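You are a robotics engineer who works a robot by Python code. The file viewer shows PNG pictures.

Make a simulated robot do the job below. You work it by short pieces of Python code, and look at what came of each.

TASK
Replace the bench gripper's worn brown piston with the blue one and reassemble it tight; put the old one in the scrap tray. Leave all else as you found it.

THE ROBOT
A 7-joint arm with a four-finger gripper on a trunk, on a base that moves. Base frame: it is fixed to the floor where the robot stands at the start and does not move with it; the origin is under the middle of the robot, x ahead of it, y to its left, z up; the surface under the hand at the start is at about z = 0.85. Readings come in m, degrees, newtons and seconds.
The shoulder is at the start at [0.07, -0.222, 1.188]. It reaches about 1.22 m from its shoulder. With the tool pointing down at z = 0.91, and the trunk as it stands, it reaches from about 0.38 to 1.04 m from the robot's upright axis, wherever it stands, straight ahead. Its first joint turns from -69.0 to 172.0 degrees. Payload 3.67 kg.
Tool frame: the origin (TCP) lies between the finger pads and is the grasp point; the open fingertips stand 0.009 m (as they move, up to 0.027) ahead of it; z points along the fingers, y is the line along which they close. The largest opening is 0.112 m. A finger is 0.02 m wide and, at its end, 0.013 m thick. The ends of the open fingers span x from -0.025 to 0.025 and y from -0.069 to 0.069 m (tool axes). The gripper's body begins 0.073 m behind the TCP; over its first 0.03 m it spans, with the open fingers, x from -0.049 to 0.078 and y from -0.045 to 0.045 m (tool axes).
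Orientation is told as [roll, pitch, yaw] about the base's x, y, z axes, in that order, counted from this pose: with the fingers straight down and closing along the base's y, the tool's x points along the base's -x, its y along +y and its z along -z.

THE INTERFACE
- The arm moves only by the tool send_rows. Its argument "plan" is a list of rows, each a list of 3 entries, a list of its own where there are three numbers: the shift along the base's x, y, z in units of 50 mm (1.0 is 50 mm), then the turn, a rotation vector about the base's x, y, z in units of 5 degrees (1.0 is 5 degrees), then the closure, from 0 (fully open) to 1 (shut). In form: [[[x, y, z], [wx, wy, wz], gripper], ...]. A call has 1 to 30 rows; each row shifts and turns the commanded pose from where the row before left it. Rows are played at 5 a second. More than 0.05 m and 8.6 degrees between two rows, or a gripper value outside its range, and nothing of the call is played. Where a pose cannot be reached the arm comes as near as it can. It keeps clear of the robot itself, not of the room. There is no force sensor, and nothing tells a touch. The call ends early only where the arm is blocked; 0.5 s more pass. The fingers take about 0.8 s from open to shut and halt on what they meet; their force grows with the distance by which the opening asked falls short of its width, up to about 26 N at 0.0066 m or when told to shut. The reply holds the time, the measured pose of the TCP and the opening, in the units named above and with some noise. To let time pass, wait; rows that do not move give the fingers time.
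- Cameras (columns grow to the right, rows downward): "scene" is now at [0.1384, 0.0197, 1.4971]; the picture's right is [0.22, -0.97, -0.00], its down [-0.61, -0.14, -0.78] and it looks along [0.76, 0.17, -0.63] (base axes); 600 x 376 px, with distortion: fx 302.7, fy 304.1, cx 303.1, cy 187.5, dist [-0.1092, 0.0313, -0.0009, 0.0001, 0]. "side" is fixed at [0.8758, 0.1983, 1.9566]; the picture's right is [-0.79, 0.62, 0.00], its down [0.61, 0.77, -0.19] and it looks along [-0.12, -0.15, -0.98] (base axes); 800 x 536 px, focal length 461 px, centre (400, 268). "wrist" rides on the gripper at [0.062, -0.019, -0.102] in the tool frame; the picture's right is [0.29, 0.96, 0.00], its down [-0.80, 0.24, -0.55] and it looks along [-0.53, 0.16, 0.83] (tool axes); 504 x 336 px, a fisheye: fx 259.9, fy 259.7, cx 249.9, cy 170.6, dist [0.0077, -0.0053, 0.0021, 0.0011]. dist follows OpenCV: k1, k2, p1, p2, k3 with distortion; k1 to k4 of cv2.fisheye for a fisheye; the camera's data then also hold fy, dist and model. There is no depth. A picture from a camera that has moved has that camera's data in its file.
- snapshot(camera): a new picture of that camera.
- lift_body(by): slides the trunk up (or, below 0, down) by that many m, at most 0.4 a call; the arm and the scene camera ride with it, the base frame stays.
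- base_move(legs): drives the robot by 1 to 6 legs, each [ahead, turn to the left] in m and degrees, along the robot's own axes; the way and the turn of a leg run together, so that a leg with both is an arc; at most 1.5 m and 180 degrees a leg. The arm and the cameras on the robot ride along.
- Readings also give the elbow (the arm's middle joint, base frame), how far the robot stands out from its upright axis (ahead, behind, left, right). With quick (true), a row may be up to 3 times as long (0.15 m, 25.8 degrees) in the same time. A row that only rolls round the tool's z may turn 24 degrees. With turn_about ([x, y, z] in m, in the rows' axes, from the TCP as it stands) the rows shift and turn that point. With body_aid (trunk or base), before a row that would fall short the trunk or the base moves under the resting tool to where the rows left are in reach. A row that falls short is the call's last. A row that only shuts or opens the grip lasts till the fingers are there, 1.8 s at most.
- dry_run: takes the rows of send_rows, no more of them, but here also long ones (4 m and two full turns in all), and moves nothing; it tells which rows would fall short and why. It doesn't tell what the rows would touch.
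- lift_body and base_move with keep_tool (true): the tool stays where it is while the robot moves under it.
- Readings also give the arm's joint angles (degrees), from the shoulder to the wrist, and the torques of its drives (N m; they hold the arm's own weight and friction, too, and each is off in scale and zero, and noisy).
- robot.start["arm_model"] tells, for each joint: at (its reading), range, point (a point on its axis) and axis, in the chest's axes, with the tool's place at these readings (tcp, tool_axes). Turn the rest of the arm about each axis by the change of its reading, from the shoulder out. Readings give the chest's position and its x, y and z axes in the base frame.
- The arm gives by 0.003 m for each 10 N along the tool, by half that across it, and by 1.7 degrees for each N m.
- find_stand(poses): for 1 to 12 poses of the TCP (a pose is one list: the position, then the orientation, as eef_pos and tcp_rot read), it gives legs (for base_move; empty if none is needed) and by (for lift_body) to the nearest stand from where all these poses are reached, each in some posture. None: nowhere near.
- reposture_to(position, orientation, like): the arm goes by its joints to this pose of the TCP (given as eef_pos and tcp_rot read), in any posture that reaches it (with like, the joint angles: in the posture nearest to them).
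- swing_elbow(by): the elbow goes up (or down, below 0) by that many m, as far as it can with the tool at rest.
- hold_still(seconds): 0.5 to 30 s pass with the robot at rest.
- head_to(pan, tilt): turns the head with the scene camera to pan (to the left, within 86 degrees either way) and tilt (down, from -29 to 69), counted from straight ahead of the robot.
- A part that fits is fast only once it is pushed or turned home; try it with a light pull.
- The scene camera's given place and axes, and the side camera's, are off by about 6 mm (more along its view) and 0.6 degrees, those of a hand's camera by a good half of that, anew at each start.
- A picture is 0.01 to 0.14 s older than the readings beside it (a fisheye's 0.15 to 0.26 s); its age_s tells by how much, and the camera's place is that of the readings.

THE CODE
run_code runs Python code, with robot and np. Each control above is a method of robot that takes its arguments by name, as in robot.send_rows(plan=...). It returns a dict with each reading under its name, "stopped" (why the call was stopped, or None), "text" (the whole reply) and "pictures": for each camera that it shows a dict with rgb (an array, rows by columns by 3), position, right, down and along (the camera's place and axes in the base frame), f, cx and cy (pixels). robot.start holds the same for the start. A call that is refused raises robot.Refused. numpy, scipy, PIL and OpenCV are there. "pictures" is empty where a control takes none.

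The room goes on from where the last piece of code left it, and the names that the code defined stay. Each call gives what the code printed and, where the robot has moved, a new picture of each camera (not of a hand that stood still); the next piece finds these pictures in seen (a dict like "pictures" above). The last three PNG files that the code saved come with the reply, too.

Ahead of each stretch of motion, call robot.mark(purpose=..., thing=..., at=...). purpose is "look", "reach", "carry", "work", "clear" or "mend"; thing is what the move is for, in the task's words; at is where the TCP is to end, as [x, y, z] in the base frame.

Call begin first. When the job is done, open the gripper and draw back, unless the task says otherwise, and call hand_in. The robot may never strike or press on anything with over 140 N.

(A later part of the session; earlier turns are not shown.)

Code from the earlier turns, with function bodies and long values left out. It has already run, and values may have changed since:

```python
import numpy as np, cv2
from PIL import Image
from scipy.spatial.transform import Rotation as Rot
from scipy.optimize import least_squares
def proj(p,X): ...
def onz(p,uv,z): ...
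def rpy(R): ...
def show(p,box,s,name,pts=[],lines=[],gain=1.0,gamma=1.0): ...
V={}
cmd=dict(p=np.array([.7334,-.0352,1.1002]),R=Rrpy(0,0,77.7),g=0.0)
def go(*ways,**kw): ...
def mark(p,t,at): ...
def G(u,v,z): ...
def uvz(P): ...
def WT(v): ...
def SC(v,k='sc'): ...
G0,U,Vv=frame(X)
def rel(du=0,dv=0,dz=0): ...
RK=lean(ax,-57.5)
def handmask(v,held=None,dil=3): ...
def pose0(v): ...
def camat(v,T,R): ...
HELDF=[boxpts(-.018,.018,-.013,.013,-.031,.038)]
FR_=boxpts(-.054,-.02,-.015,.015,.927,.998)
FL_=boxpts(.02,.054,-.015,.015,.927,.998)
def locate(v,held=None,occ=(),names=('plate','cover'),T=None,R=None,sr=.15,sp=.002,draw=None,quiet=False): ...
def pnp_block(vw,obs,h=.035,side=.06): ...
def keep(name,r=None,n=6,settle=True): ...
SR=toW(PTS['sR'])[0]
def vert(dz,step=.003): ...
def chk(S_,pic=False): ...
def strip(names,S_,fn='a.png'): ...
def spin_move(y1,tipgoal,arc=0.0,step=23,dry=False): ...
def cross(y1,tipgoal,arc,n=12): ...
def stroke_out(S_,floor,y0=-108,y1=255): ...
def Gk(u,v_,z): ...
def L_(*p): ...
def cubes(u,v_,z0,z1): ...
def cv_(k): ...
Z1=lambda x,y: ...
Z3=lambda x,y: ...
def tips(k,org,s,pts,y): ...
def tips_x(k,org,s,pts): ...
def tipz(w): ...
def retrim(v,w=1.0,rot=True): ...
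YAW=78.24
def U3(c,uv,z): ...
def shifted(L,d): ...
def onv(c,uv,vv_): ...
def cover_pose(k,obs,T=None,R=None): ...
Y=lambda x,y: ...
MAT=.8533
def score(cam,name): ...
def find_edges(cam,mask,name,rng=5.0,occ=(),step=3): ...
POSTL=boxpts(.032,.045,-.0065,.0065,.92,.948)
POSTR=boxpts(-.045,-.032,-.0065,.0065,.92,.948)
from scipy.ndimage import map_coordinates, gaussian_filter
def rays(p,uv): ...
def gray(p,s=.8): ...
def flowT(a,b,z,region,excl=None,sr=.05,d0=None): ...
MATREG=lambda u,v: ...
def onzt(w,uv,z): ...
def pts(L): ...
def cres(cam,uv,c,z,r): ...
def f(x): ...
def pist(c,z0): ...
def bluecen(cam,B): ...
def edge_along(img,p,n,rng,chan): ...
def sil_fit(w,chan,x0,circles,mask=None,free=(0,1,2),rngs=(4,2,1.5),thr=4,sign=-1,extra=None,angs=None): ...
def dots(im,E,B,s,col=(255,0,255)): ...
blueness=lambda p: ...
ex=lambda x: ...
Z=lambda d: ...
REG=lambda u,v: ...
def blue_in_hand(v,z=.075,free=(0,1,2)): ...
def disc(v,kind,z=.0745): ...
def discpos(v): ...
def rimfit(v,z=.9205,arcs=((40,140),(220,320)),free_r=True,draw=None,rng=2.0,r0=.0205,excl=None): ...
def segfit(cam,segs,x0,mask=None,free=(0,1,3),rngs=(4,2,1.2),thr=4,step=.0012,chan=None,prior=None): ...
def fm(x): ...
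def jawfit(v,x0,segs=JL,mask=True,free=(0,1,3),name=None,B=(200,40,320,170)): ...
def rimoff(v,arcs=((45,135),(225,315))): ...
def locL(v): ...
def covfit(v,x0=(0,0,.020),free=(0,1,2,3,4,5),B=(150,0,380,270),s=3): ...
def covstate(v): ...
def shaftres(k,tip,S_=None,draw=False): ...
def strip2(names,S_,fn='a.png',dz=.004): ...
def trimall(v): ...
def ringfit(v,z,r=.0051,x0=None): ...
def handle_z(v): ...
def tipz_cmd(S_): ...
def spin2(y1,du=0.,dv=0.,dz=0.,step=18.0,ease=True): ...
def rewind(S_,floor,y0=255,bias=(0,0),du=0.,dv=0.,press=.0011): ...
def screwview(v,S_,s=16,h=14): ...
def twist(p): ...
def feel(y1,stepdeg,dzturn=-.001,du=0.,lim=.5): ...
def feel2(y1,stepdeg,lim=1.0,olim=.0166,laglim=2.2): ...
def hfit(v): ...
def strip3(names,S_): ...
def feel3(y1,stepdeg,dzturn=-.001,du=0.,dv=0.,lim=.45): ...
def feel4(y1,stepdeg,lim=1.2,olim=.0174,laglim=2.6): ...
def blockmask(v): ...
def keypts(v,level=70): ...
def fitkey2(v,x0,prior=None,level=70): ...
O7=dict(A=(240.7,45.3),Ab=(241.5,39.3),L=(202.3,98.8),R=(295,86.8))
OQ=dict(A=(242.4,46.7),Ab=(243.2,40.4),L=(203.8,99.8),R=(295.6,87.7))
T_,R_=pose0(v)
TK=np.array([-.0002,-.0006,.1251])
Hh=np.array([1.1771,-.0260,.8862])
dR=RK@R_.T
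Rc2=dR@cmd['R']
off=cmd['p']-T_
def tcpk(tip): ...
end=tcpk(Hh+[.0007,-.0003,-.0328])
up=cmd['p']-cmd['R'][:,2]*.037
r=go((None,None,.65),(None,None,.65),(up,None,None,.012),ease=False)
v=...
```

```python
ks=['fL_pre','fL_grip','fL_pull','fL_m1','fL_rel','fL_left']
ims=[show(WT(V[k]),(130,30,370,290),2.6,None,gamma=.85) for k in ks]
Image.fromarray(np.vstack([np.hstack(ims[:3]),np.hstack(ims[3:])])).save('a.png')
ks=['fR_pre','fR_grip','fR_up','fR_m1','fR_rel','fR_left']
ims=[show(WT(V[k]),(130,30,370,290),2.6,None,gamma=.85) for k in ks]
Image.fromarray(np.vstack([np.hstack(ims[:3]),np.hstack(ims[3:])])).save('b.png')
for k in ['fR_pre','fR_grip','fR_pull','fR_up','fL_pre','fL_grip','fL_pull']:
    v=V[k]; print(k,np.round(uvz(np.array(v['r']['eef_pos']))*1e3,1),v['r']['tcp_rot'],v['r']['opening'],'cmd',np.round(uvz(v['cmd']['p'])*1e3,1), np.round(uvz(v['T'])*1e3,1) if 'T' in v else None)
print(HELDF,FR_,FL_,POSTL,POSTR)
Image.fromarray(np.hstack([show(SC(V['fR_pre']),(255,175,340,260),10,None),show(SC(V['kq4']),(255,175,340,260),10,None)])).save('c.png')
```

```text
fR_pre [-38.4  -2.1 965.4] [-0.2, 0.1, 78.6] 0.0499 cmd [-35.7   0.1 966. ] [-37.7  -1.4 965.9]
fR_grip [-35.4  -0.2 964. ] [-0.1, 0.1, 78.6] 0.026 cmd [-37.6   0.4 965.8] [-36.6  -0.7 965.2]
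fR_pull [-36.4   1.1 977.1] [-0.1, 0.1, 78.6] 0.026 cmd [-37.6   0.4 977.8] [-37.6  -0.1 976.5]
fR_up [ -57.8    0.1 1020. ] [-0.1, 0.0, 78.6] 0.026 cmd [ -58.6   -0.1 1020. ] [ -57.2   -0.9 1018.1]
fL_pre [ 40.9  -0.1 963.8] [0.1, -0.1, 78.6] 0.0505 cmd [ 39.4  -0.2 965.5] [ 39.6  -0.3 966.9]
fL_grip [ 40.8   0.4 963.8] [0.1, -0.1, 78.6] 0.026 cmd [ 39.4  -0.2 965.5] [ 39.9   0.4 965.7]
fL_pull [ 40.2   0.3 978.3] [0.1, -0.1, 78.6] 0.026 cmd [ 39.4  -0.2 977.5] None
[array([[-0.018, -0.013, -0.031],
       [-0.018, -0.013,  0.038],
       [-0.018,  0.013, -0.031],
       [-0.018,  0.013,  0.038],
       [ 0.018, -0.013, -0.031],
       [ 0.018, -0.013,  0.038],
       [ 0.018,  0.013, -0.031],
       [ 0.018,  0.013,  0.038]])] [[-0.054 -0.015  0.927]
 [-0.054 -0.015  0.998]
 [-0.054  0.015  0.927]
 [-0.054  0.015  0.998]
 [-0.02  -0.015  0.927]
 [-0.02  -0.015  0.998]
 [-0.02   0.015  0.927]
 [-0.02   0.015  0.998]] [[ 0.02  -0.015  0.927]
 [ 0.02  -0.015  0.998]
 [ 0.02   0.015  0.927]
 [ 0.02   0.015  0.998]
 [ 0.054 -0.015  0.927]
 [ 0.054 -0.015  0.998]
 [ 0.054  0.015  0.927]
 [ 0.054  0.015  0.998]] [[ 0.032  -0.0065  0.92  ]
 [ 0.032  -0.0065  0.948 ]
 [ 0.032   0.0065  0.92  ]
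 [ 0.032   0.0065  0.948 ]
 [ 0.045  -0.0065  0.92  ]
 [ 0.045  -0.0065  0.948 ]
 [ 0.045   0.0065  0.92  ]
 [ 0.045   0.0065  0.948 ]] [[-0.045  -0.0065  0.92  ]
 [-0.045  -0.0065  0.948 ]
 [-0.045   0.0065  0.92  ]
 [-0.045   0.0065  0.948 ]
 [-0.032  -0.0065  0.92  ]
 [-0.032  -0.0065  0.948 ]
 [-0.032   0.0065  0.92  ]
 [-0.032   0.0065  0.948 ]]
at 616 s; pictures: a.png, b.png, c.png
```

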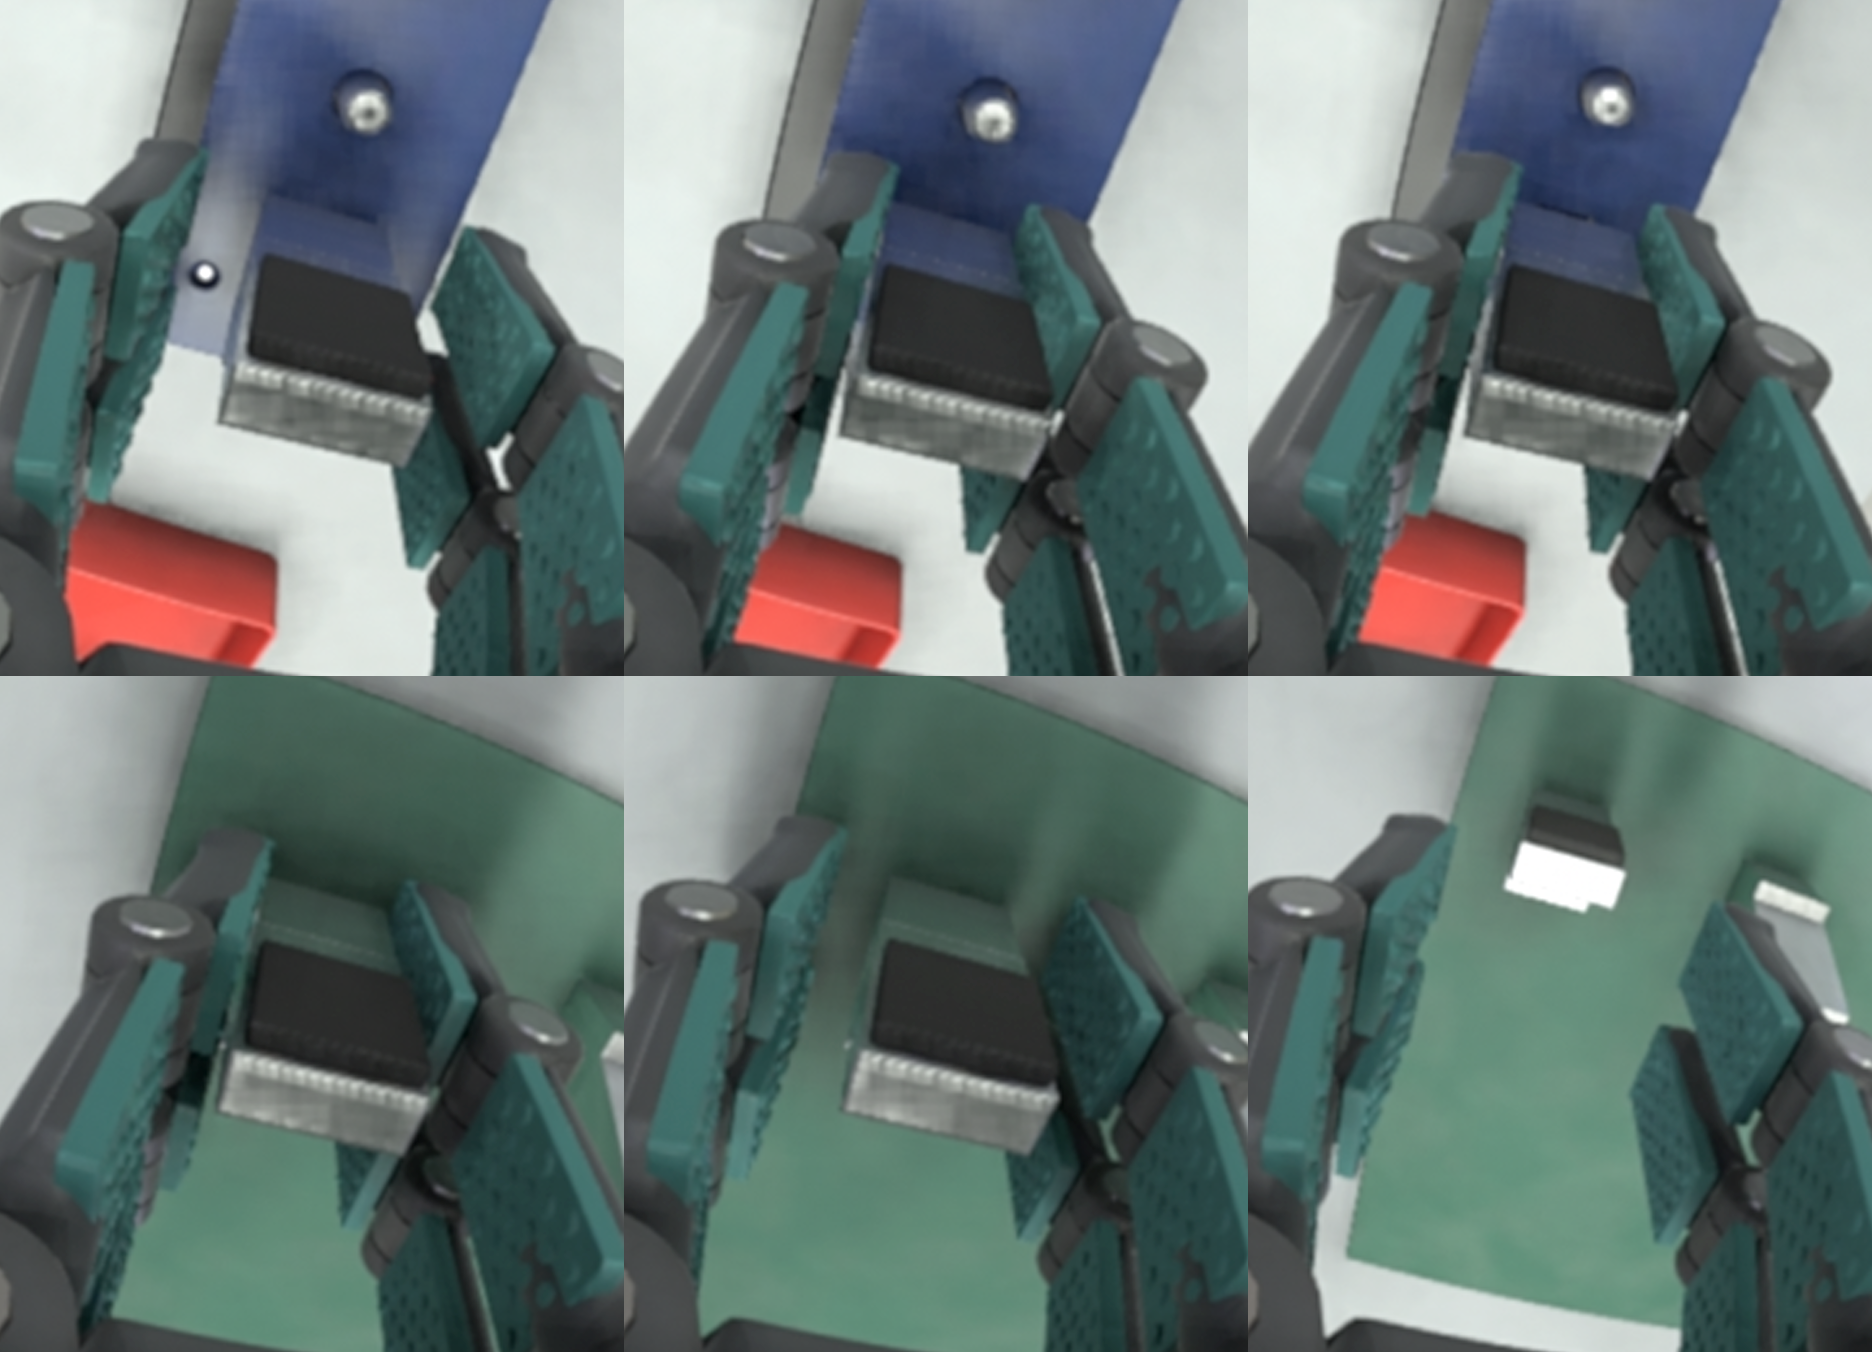

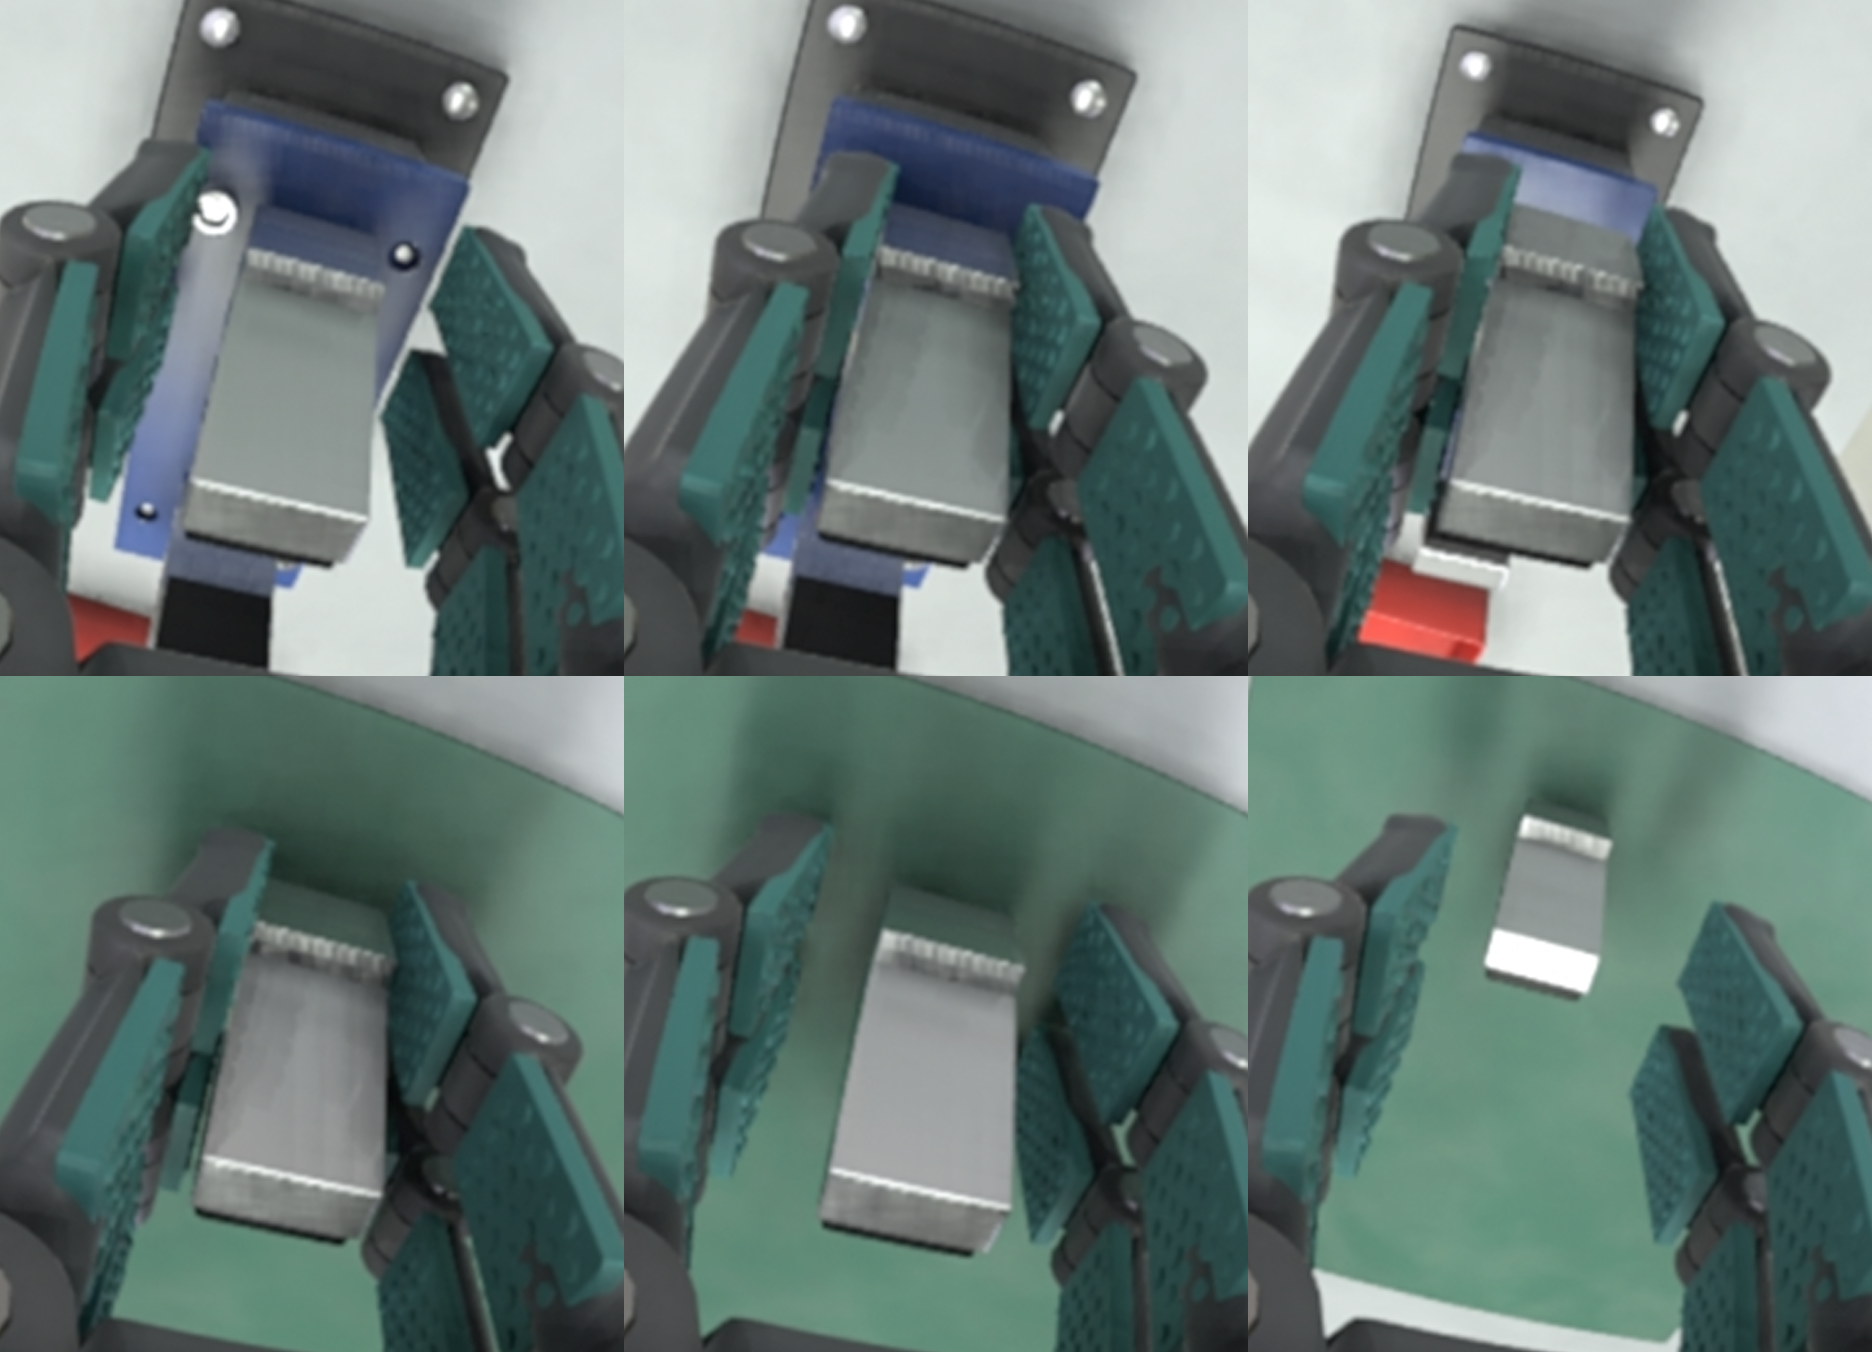

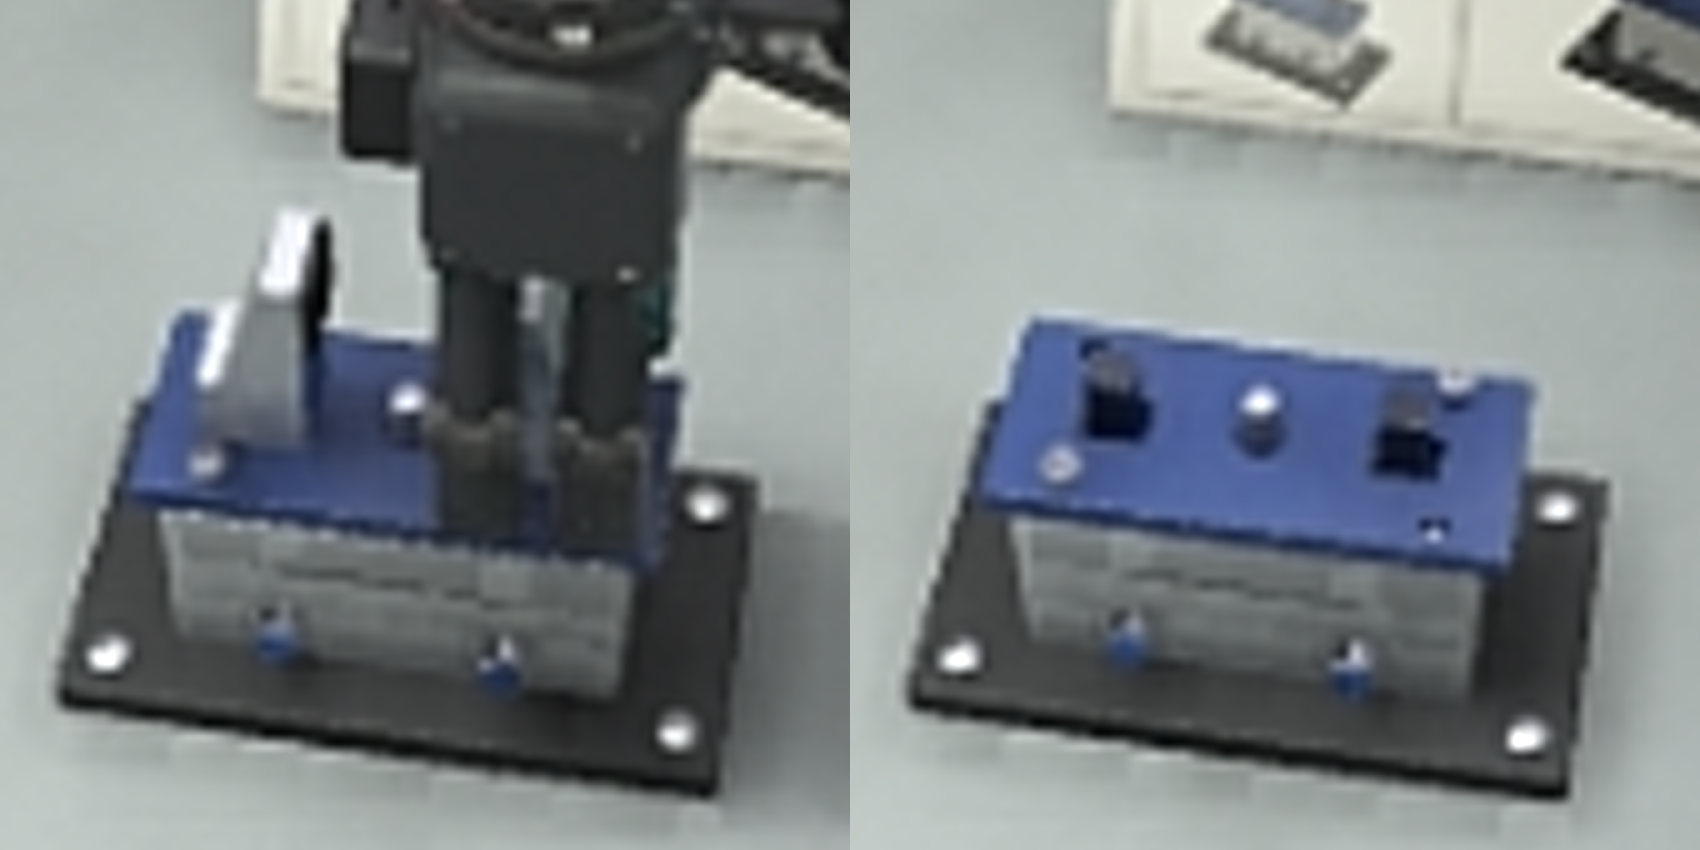

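```python
hovL=G(-.4485,.095,.975)
mark('reach','left gripper finger',G(-.4485,.095,.887))
r=go((Gk(.085,.425,1.024),-60,None,.02),(G(.17,.385,1.03),-52,None),(G(.19,.25,1.02),-10,.6),(G(.09,.12,1.02),35,.55),(G(-.2,.095,1.005),YAW,None,.04),(hovL,None,None,.04))
v=keep('gL0'); print(np.round(uvz(np.array(v['r']['eef_pos']))*1e3,1),v['r']['tcp_rot'],v['r']['opening'],v['r']['joint angles'])
x=flowT(V['fL_left'],v,MAT,lambda u,v_:(u<-.3)&(u>-.62)&(v_>-.2)&(v_<.17),excl=(215,60,375,175))
Image.fromarray(np.hstack([show(WT(V[k]),(170,30,380,200),4.5,None,gamma=.85) for k in ['fL_left','gL0']])).save('a.png')
```

```text
[-449.7   95.1  973.1] [0.2, -0.1, 78.5] 0.0504 [166.4, 44.6, -35.7, 124.1, -59.7, -29.0, -55.0]
moved uvz mm [-2.35 -0.28  1.4 ] asked [ 0.01 -0.13  0.  ] rot [-0.05  0.19 -0.01] n 3899 res 0.4
at 624 s; pictures: scene, wrist, side, a.png
```

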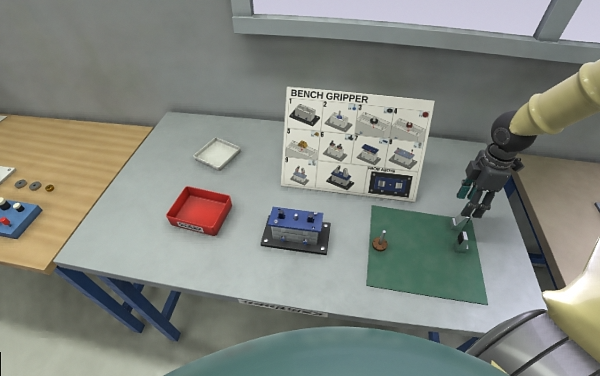

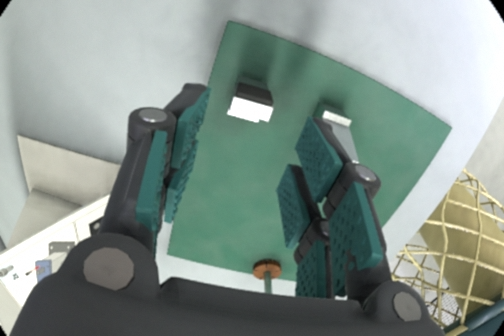

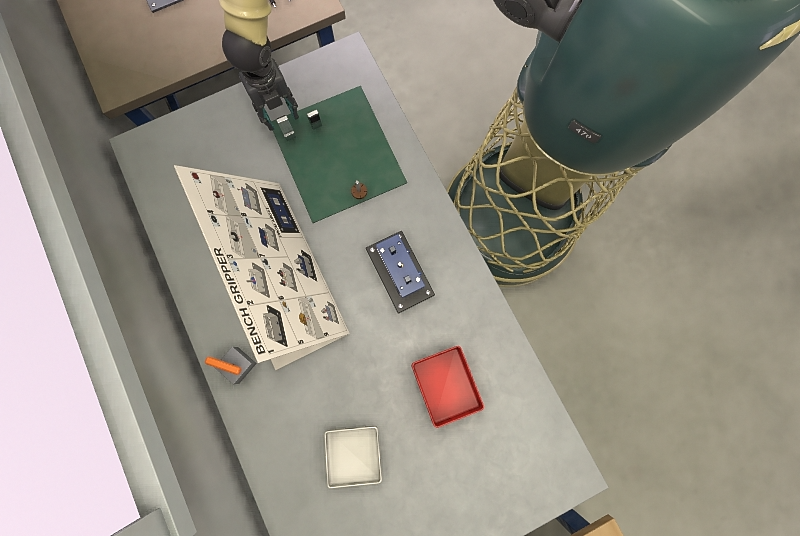

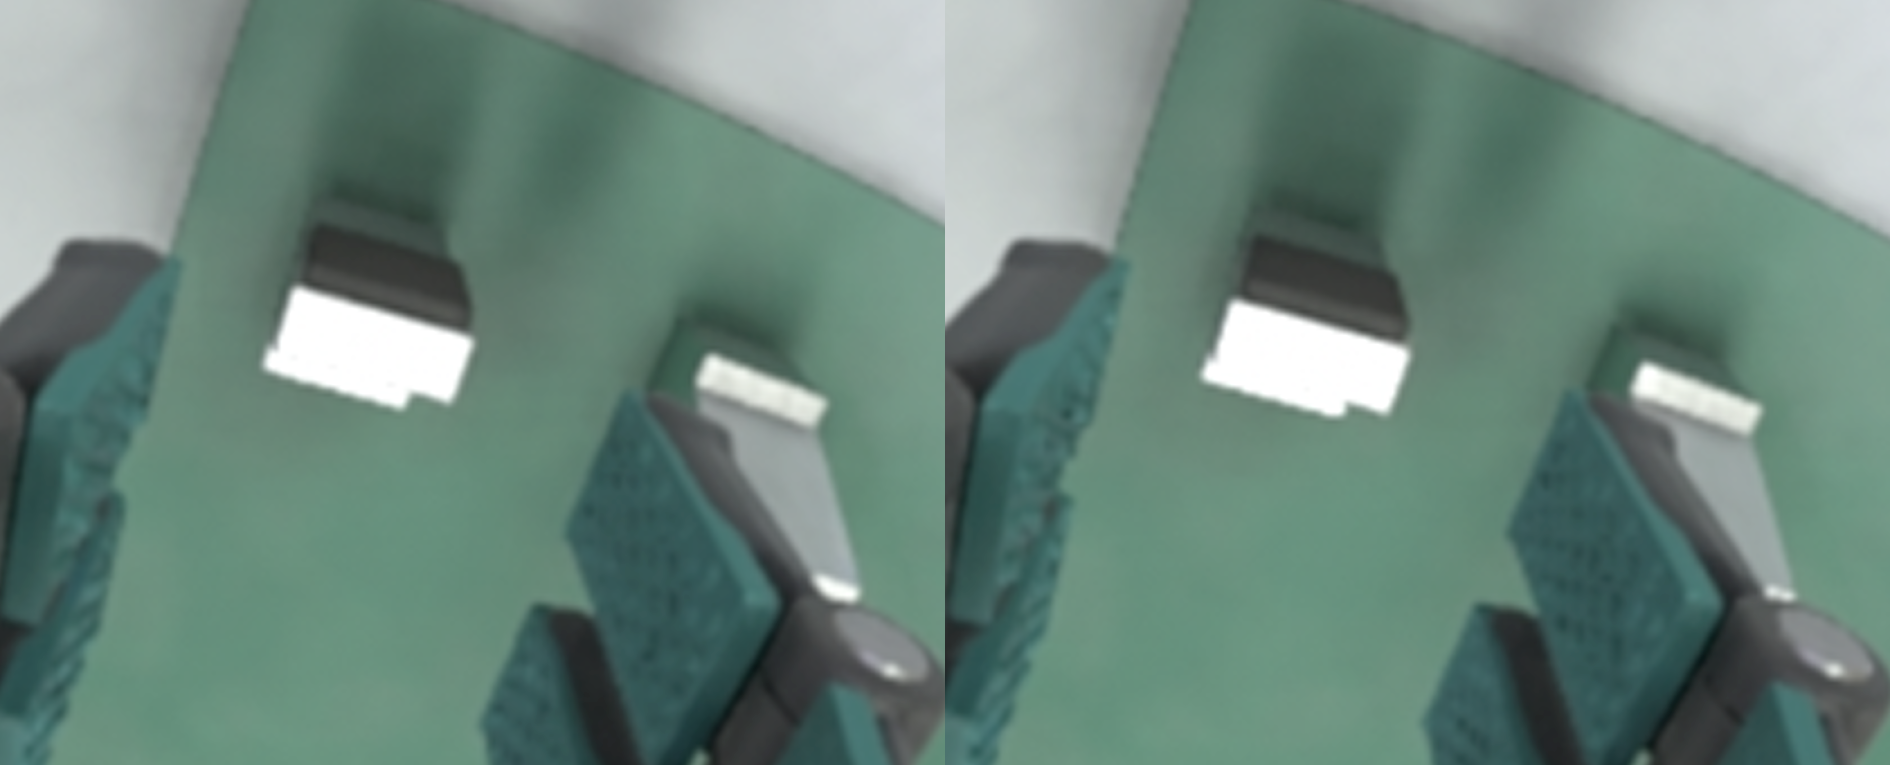

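```python
go((G(-.4465,.0952,.935),None,None,.025),(G(-.4465,.0952,.8872),None,None,.018))
v=keep('gL1'); print(np.round(uvz(np.array(v['r']['eef_pos']))*1e3,1),v['r']['tcp_rot'],v['r']['opening'])
x=flowT(V['fL_rel'],v,MAT,lambda u,v_:(u<-.3)&(u>-.62)&(v_>-.2)&(v_<.17),excl=(205,95,385,225))
def gflow(a,b,box,lev=None):
    # 2-D shift and scale of a patch between two wrist views
    A=cv2.GaussianBlur(gray(a['w']).astype(np.float32),(0,0),.7); B=cv2.GaussianBlur(gray(b['w']).astype(np.float32),(0,0),.7)
    ys,xs=np.mgrid[box[1]:box[3],box[0]:box[2]]; cx,cy=xs.mean(),ys.mean()
    def f(x):
        return ((map_coordinates(B,[cy+(ys-cy)*(1+x[2])+x[1],cx+(xs-cx)*(1+x[2])+x[0]],order=1)*x[3]+x[4]-A[ys,xs])/6).ravel()
    s=least_squares(f,[0,0,0,1,0],x_scale=[1,1,.01,.05,5],loss='soft_l1'); return np.round(s.x[:3],3)
print(gflow(V['fL_rel'],v,(222,125,290,200)))
Image.fromarray(np.hstack([show(WT(V[k]),(190,70,330,230),6,None,gamma=.85) for k in ['fL_rel','gL1']])).save('a.png')
```

```text
[-446.4   94.1  887. ] [0.2, -0.1, 78.5] 0.0504
moved uvz mm [ 0.6   0.42 -0.48] asked [2.01 0.07 0.2 ] rot [-0.25  0.21  0.08] n 6120 res 0.3
[ 0.199 -0.413 -0.045]
at 626 s; pictures: scene, wrist, side, a.png
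```

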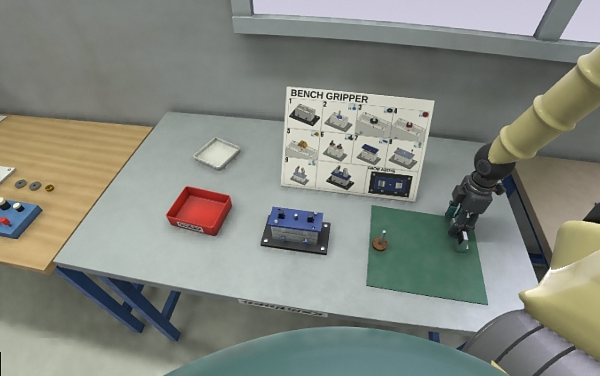

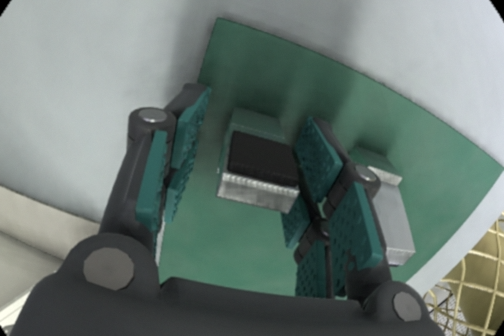

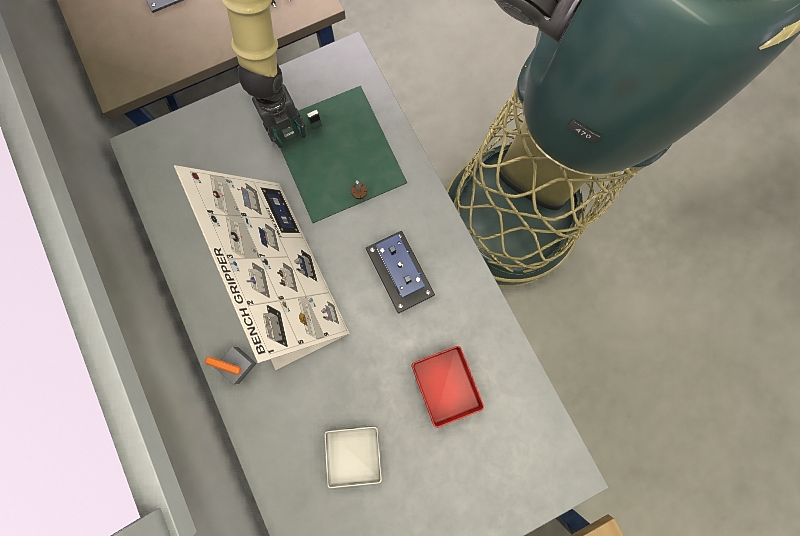

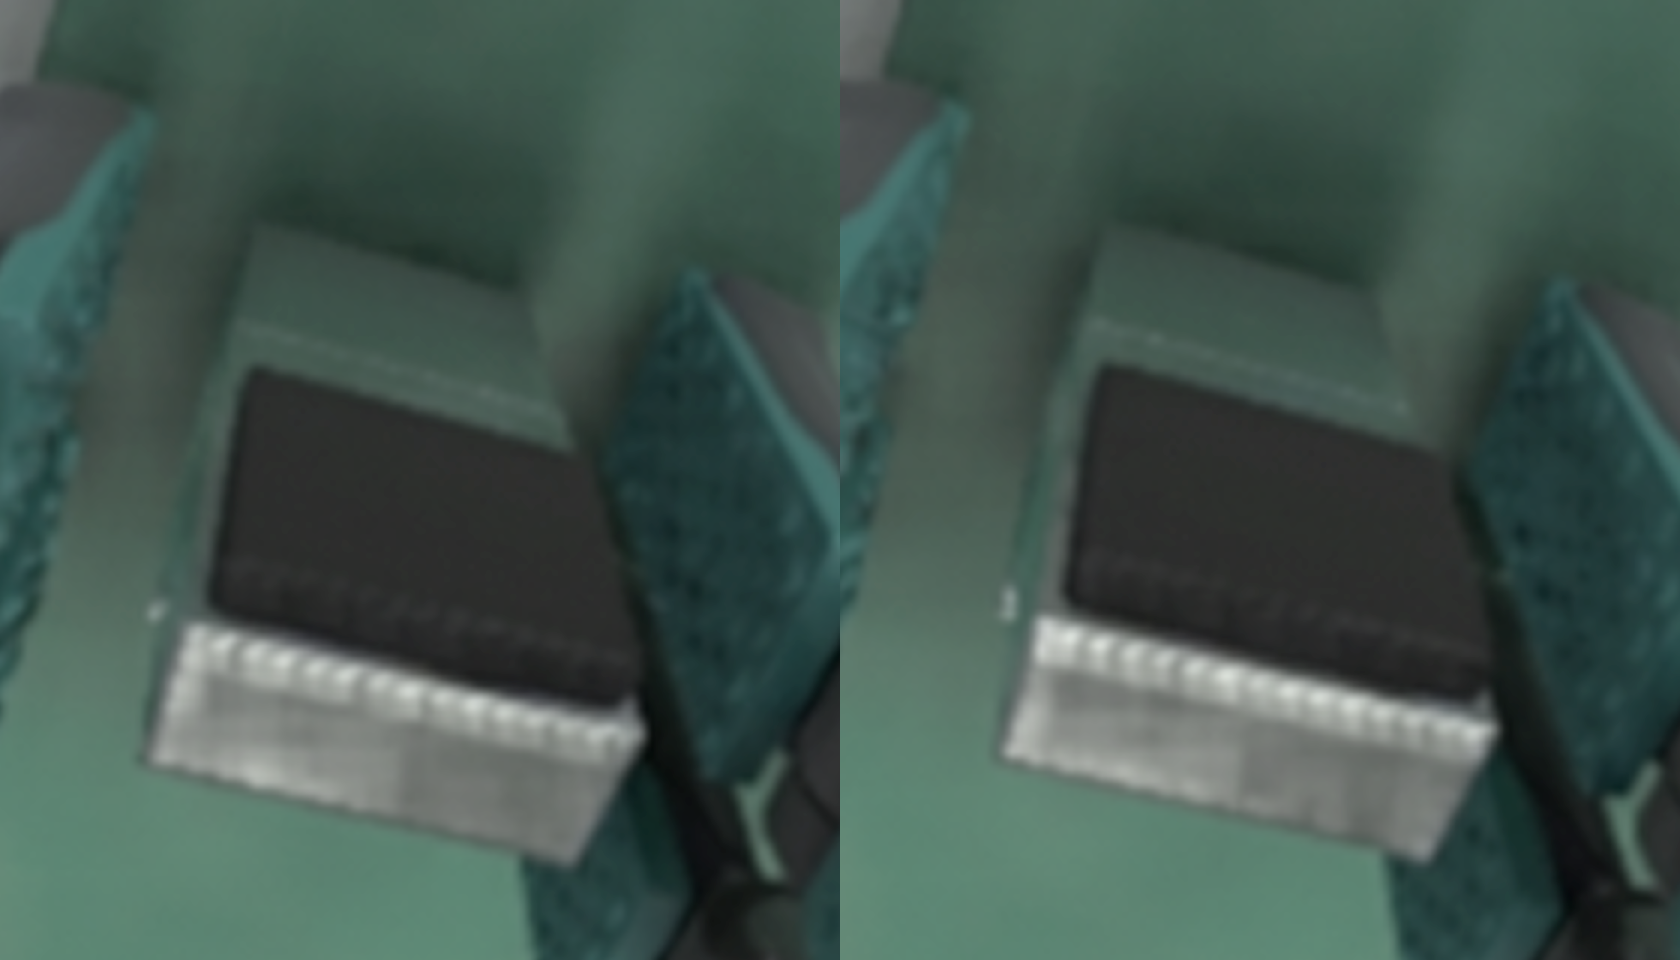

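```python
go((None,None,1.0))
v=keep('gL2'); print(v['r']['opening'])
assert .023<v['r']['opening']<.028
mark('carry','left gripper finger',G(.0399,.0003,.9657))
go((rel(dz=.02),None,None,.012),(G(-.41,.088,.962),None,None),(G(-.15,.03,1.0),None,None,.04),(G(.02,.002,.998),None,None,.035),(G(.0405,0,.987),None,None,.012))
v=keep('gL3'); locate(v,HELDF,occ=(POSTR,)); print('cmd',np.round(uvz(cmd['p'])*1e3,1),v['r']['tcp_rot'],v['r']['opening'])
locate(V['fL_grip'],HELDF,occ=(POSTR,)); locate(V['fL_pull'],HELDF,occ=(POSTR,))
Image.fromarray(np.hstack([show(WT(V[k]),(190,70,330,230),4.5,None,gamma=.85) for k in ['fL_grip','fL_pull','gL3']])).save('a.png')
Image.fromarray(np.hstack([show(SC(V[k]),(255,170,320,235),10,None) for k in ['fL_grip','fL_pull','gL3']])).save('b.png')
```

```text
0.026
located uvz [ 38.38   0.59 985.95] rpy [ 0.6   0.24 78.63] d(read) [ 1.  -0.2 -0.6] sd [0.44 1.98 0.26] n {'plate': 34, 'cover': 59} med 0.04
cmd [ 40.5  -0.  987. ] [0.1, 0.3, 78.5] 0.026
located uvz [ 39.94   0.43 965.78] rpy [ 0.1  -0.17 78.64] d(read) [ 0.3 -0.1  0.6] sd [0.42 1.96 0.22] n {'plate': 35, 'cover': 60} med 0.05
located uvz [ 40.47  -0.16 978.61] rpy [ 0.08 -0.16 78.68] d(read) [ 0.4 -0.1  0.2] sd [0.43 1.96 0.24] n {'plate': 35, 'cover': 59} med 0.06
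at 632 s; pictures: scene, wrist, side, a.png, b.png
```

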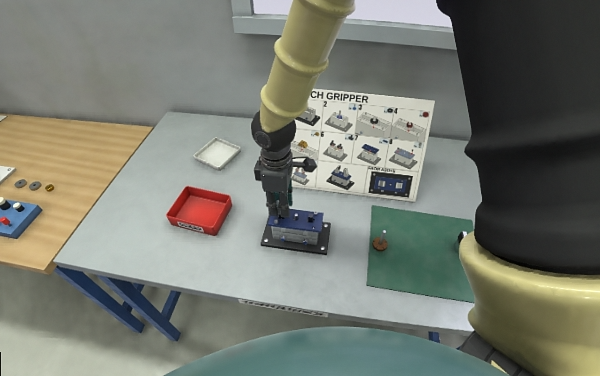

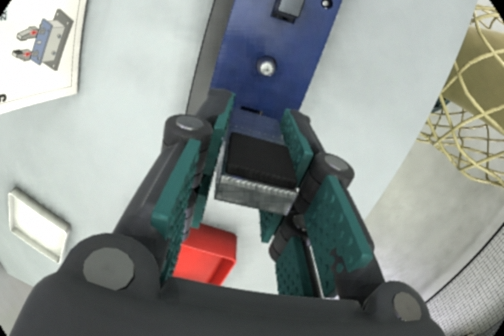

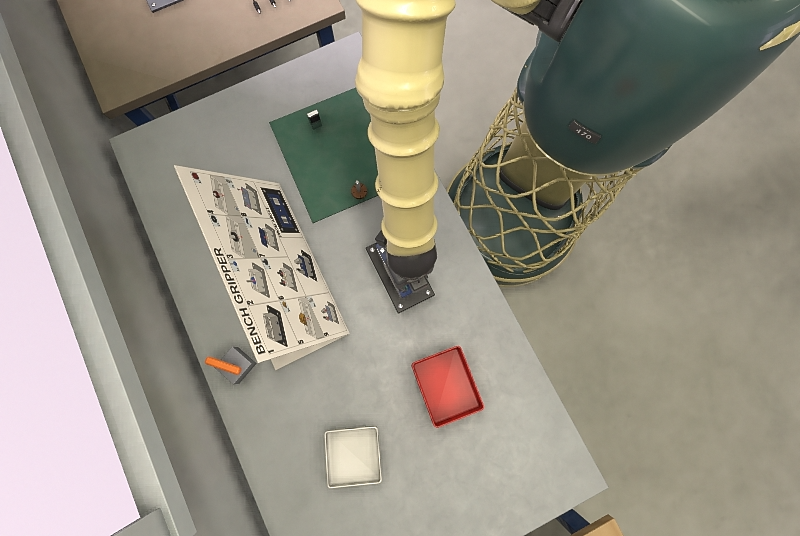

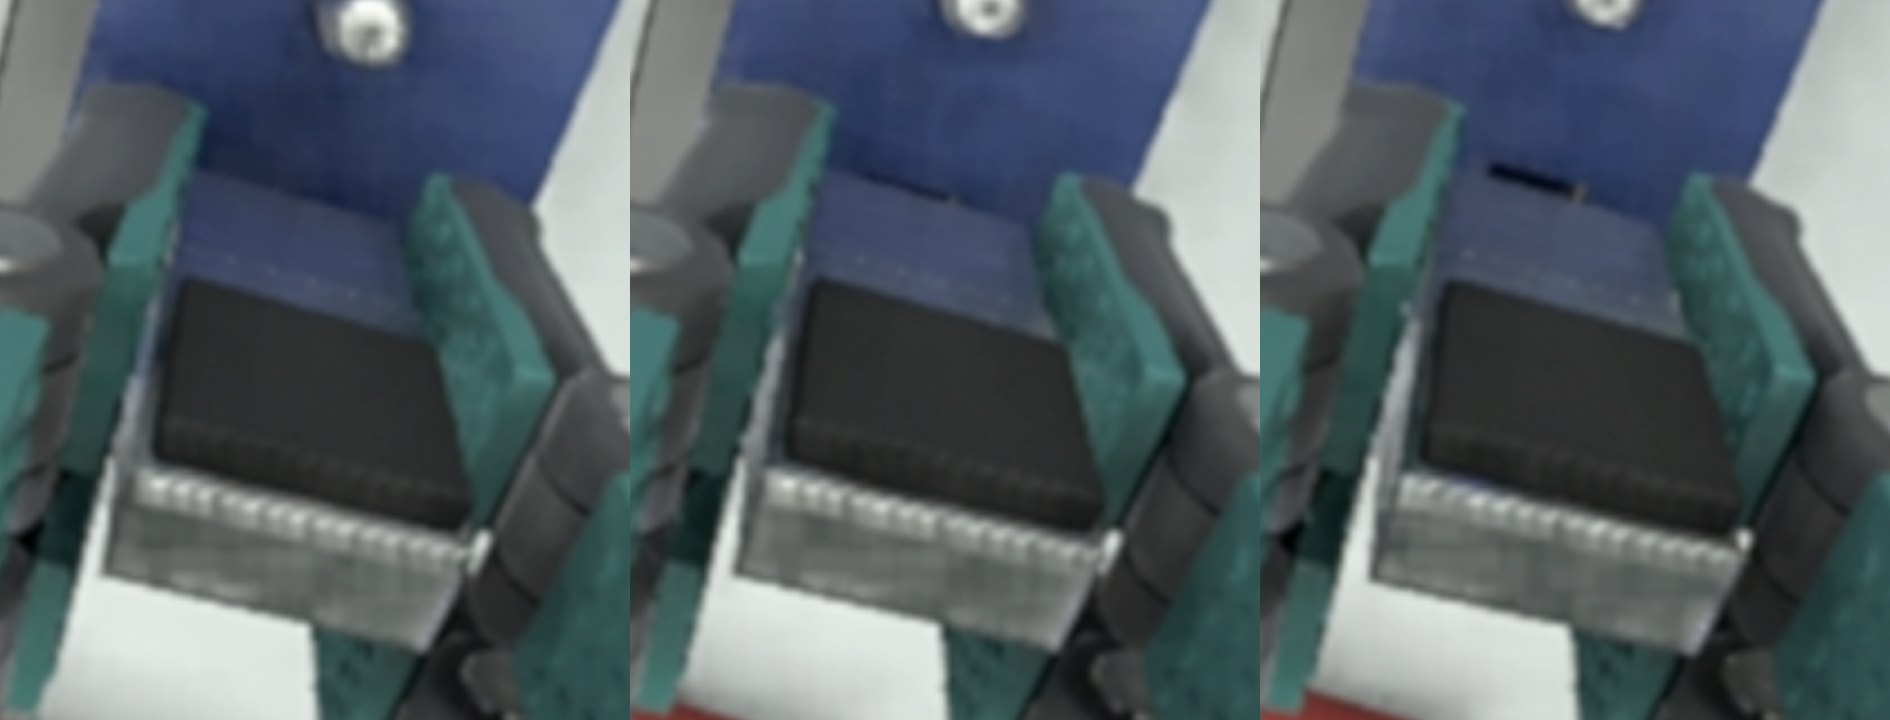

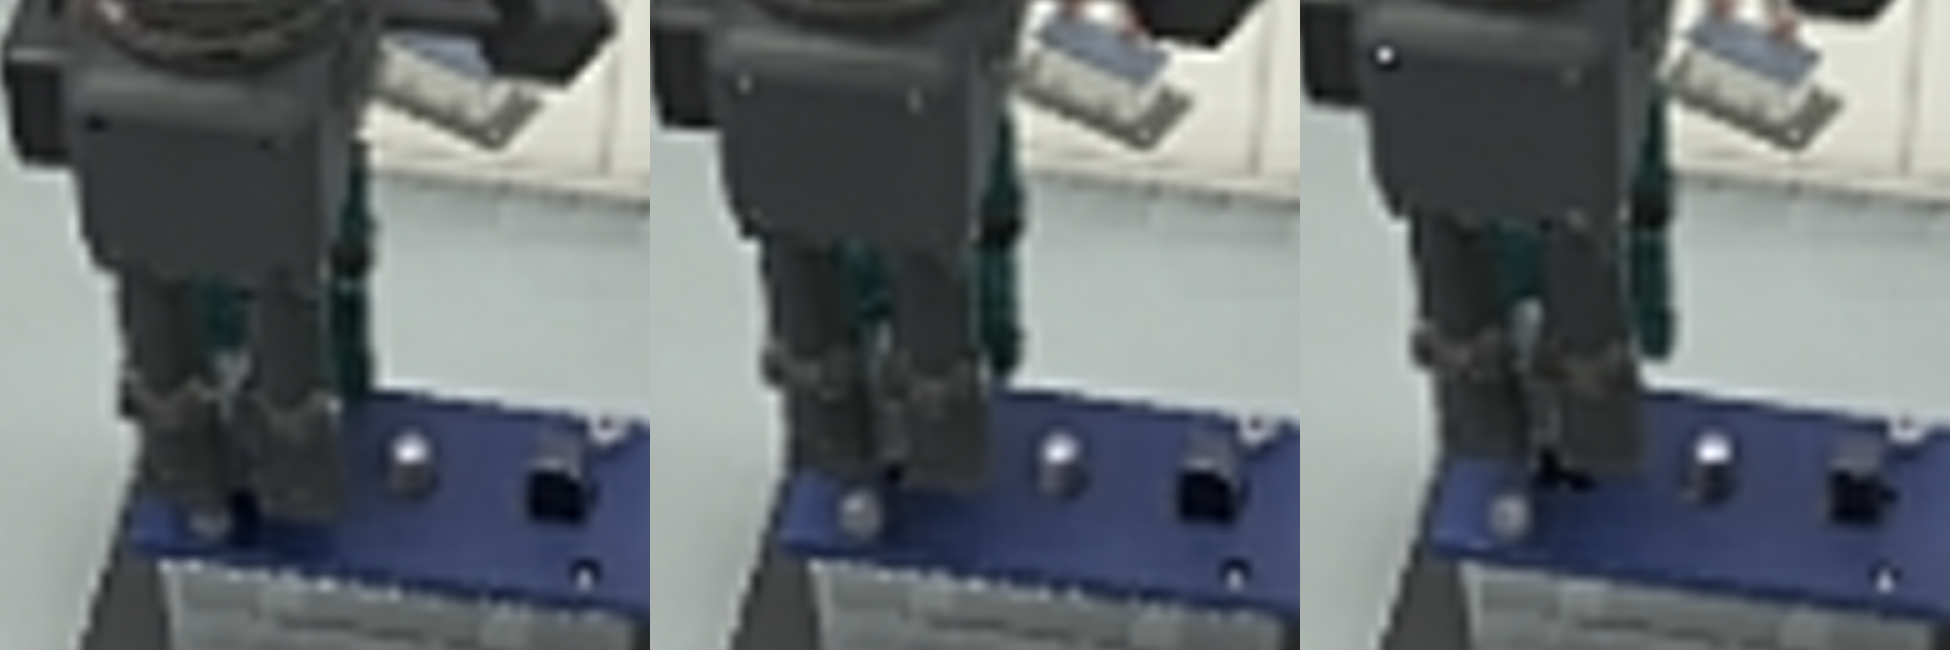

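```python
def flowC(a,b,z=.9271,region=None,Ta=None,Ra=None,sr=.15,held=None,draw=None):
    Ta=a['T'] if Ta is None else Ta; Ra=a['R'] if Ra is None else Ra; ca=camat(a,Ta,Ra)
    A=cv2.GaussianBlur(gray(a['w']).astype(np.float32),(0,0),.7); B=cv2.GaussianBlur(gray(b['w']).astype(np.float32),(0,0),.7)
    gy,gx=np.gradient(A); m=(np.hypot(gx,gy)>2.0)&~handmask(a,held,dil=1)
    ys,xs=np.nonzero(m); d=rays(ca,np.c_[xs,ys]); ok=d[:,2]<-.3
    P=ca['position']+d*((z-ca['position'][2])/d[:,2])[:,None]; Q=P-G0; ok&=region(Q@U,Q@Vv)
    P=P[ok]; I=A[ys[ok],xs[ok]]
    Tb,Rb=b['T'],b['R']; mb=handmask(b,held,dil=1); uv=np.round(proj(camat(b,Tb,Rb),P)).astype(int); ins=(uv[:,1]>2)&(uv[:,1]<333)
    k=np.zeros(len(P),bool); k[ins]=~mb[uv[ins,1],uv[ins,0]]; P=P[k]; I=I[k]
    def f(x):
        c=camat(b,Tb+x[:3],Rot.from_rotvec(x[3:6]).as_matrix()@Rb); uv=proj(c,P)
        return np.r_[(map_coordinates(B,[uv[:,1],uv[:,0]],order=1,mode='nearest')*x[6]+x[7]-I)/6,np.degrees(x[3:6])/sr*3,x[:3]/.002]
    s=least_squares(f,np.r_[0,0,0,0,0,0,1,0],x_scale=[1e-3]*6+[.05,5],loss='soft_l1'); x=s.x
    T=Tb+x[:3]; R=Rot.from_rotvec(x[3:6]).as_matrix()@Rb
    print('flowC',np.round(uvz(T)*1e3,2),np.round(rpy(R),2),'n',len(P)); return T,R
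def feat(v,T,R):
    c=camat(v,T,R); out={}
    g=gray(v['w'])
    for nm,P,rad in (('rod',G(0,0,.941),7),('dowel',G(-.0477,-.0209,.925),5),('SR',SR,8)):
        p=proj(c,P)[0]
        if p[1]<rad+1: continue
        q=p.copy()
        for _ in range(5):
            ys,xs=np.mgrid[int(q[1])-rad-1:int(q[1])+rad+3,int(q[0])-rad-1:int(q[0])+rad+3]; ys=np.clip(ys,0,335)
            I=v['w']['rgb'][ys,xs].astype(float); w=np.clip(I[...,0]-.62*I[...,2]-15,0,40)*(np.hypot(xs-q[0],ys-q[1])<rad+1)
            q=np.array([(w*xs).sum(),(w*ys).sum()])/w.sum()
        out[nm]=np.round(uvz(np.array(onz(c,q,P[2])).reshape(-1,3)[0])[:2]*1e3,2)
    return out
for k in ['fL_pre','fL_grip','fL_pull','gL3']: print(k,np.round(uvz(V[k]['T'])*1e3,2),feat(V[k],V[k]['T'],V[k]['R']))
reg=lambda u,v_:(u>-.07)&(u<.03)&(abs(v_)<.037)&~((u>-.05)&(u<-.02)&(abs(v_)<.012))&~(np.hypot(u-.001,v_)<.011)&~(np.hypot(u+.0477,v_-.0209)<.009)
for a in ['fL_grip','fL_pull']: flowC(V[a],V['gL3'],region=reg,held=HELDF)
flowC(V['fL_grip'],V['fL_pull'],region=reg,held=HELDF)
ims=[]
for k in ['fL_grip','fL_pull','gL3']:
    v=V[k]; c=camat(v,v['T'],v['R'])
    ims.append(show(c,(200,0,350,130),4.3,None,gamma=.8,pts=[G(0,0,.941),G(-.0477,-.0209,.9271),G(-.0385,0,.9465)]))
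Image.fromarray(np.hstack(ims)).save('a.png')
```

```text
fL_pre [ 39.64  -0.32 966.89] {'rod': array([-0.43, -0.01])}
fL_grip [ 39.94   0.43 965.78] {'rod': array([ 1.18, -0.14])}
fL_pull [ 40.47  -0.16 978.61] {'rod': array([ 1.75, -0.  ])}
gL3 [ 38.38   0.59 985.95] {'rod': array([-0.06,  0.85])}
flowC [ 38.82   0.43 985.28] [ 0.61  0.03 78.67] n 2124
flowC [ 39.63   0.52 985.78] [ 0.55  0.21 78.62] n 2116
flowC [ 39.7   -0.25 978.25] [ 0.09 -0.31 78.72] n 2124
at 632 s; pictures: a.png
```

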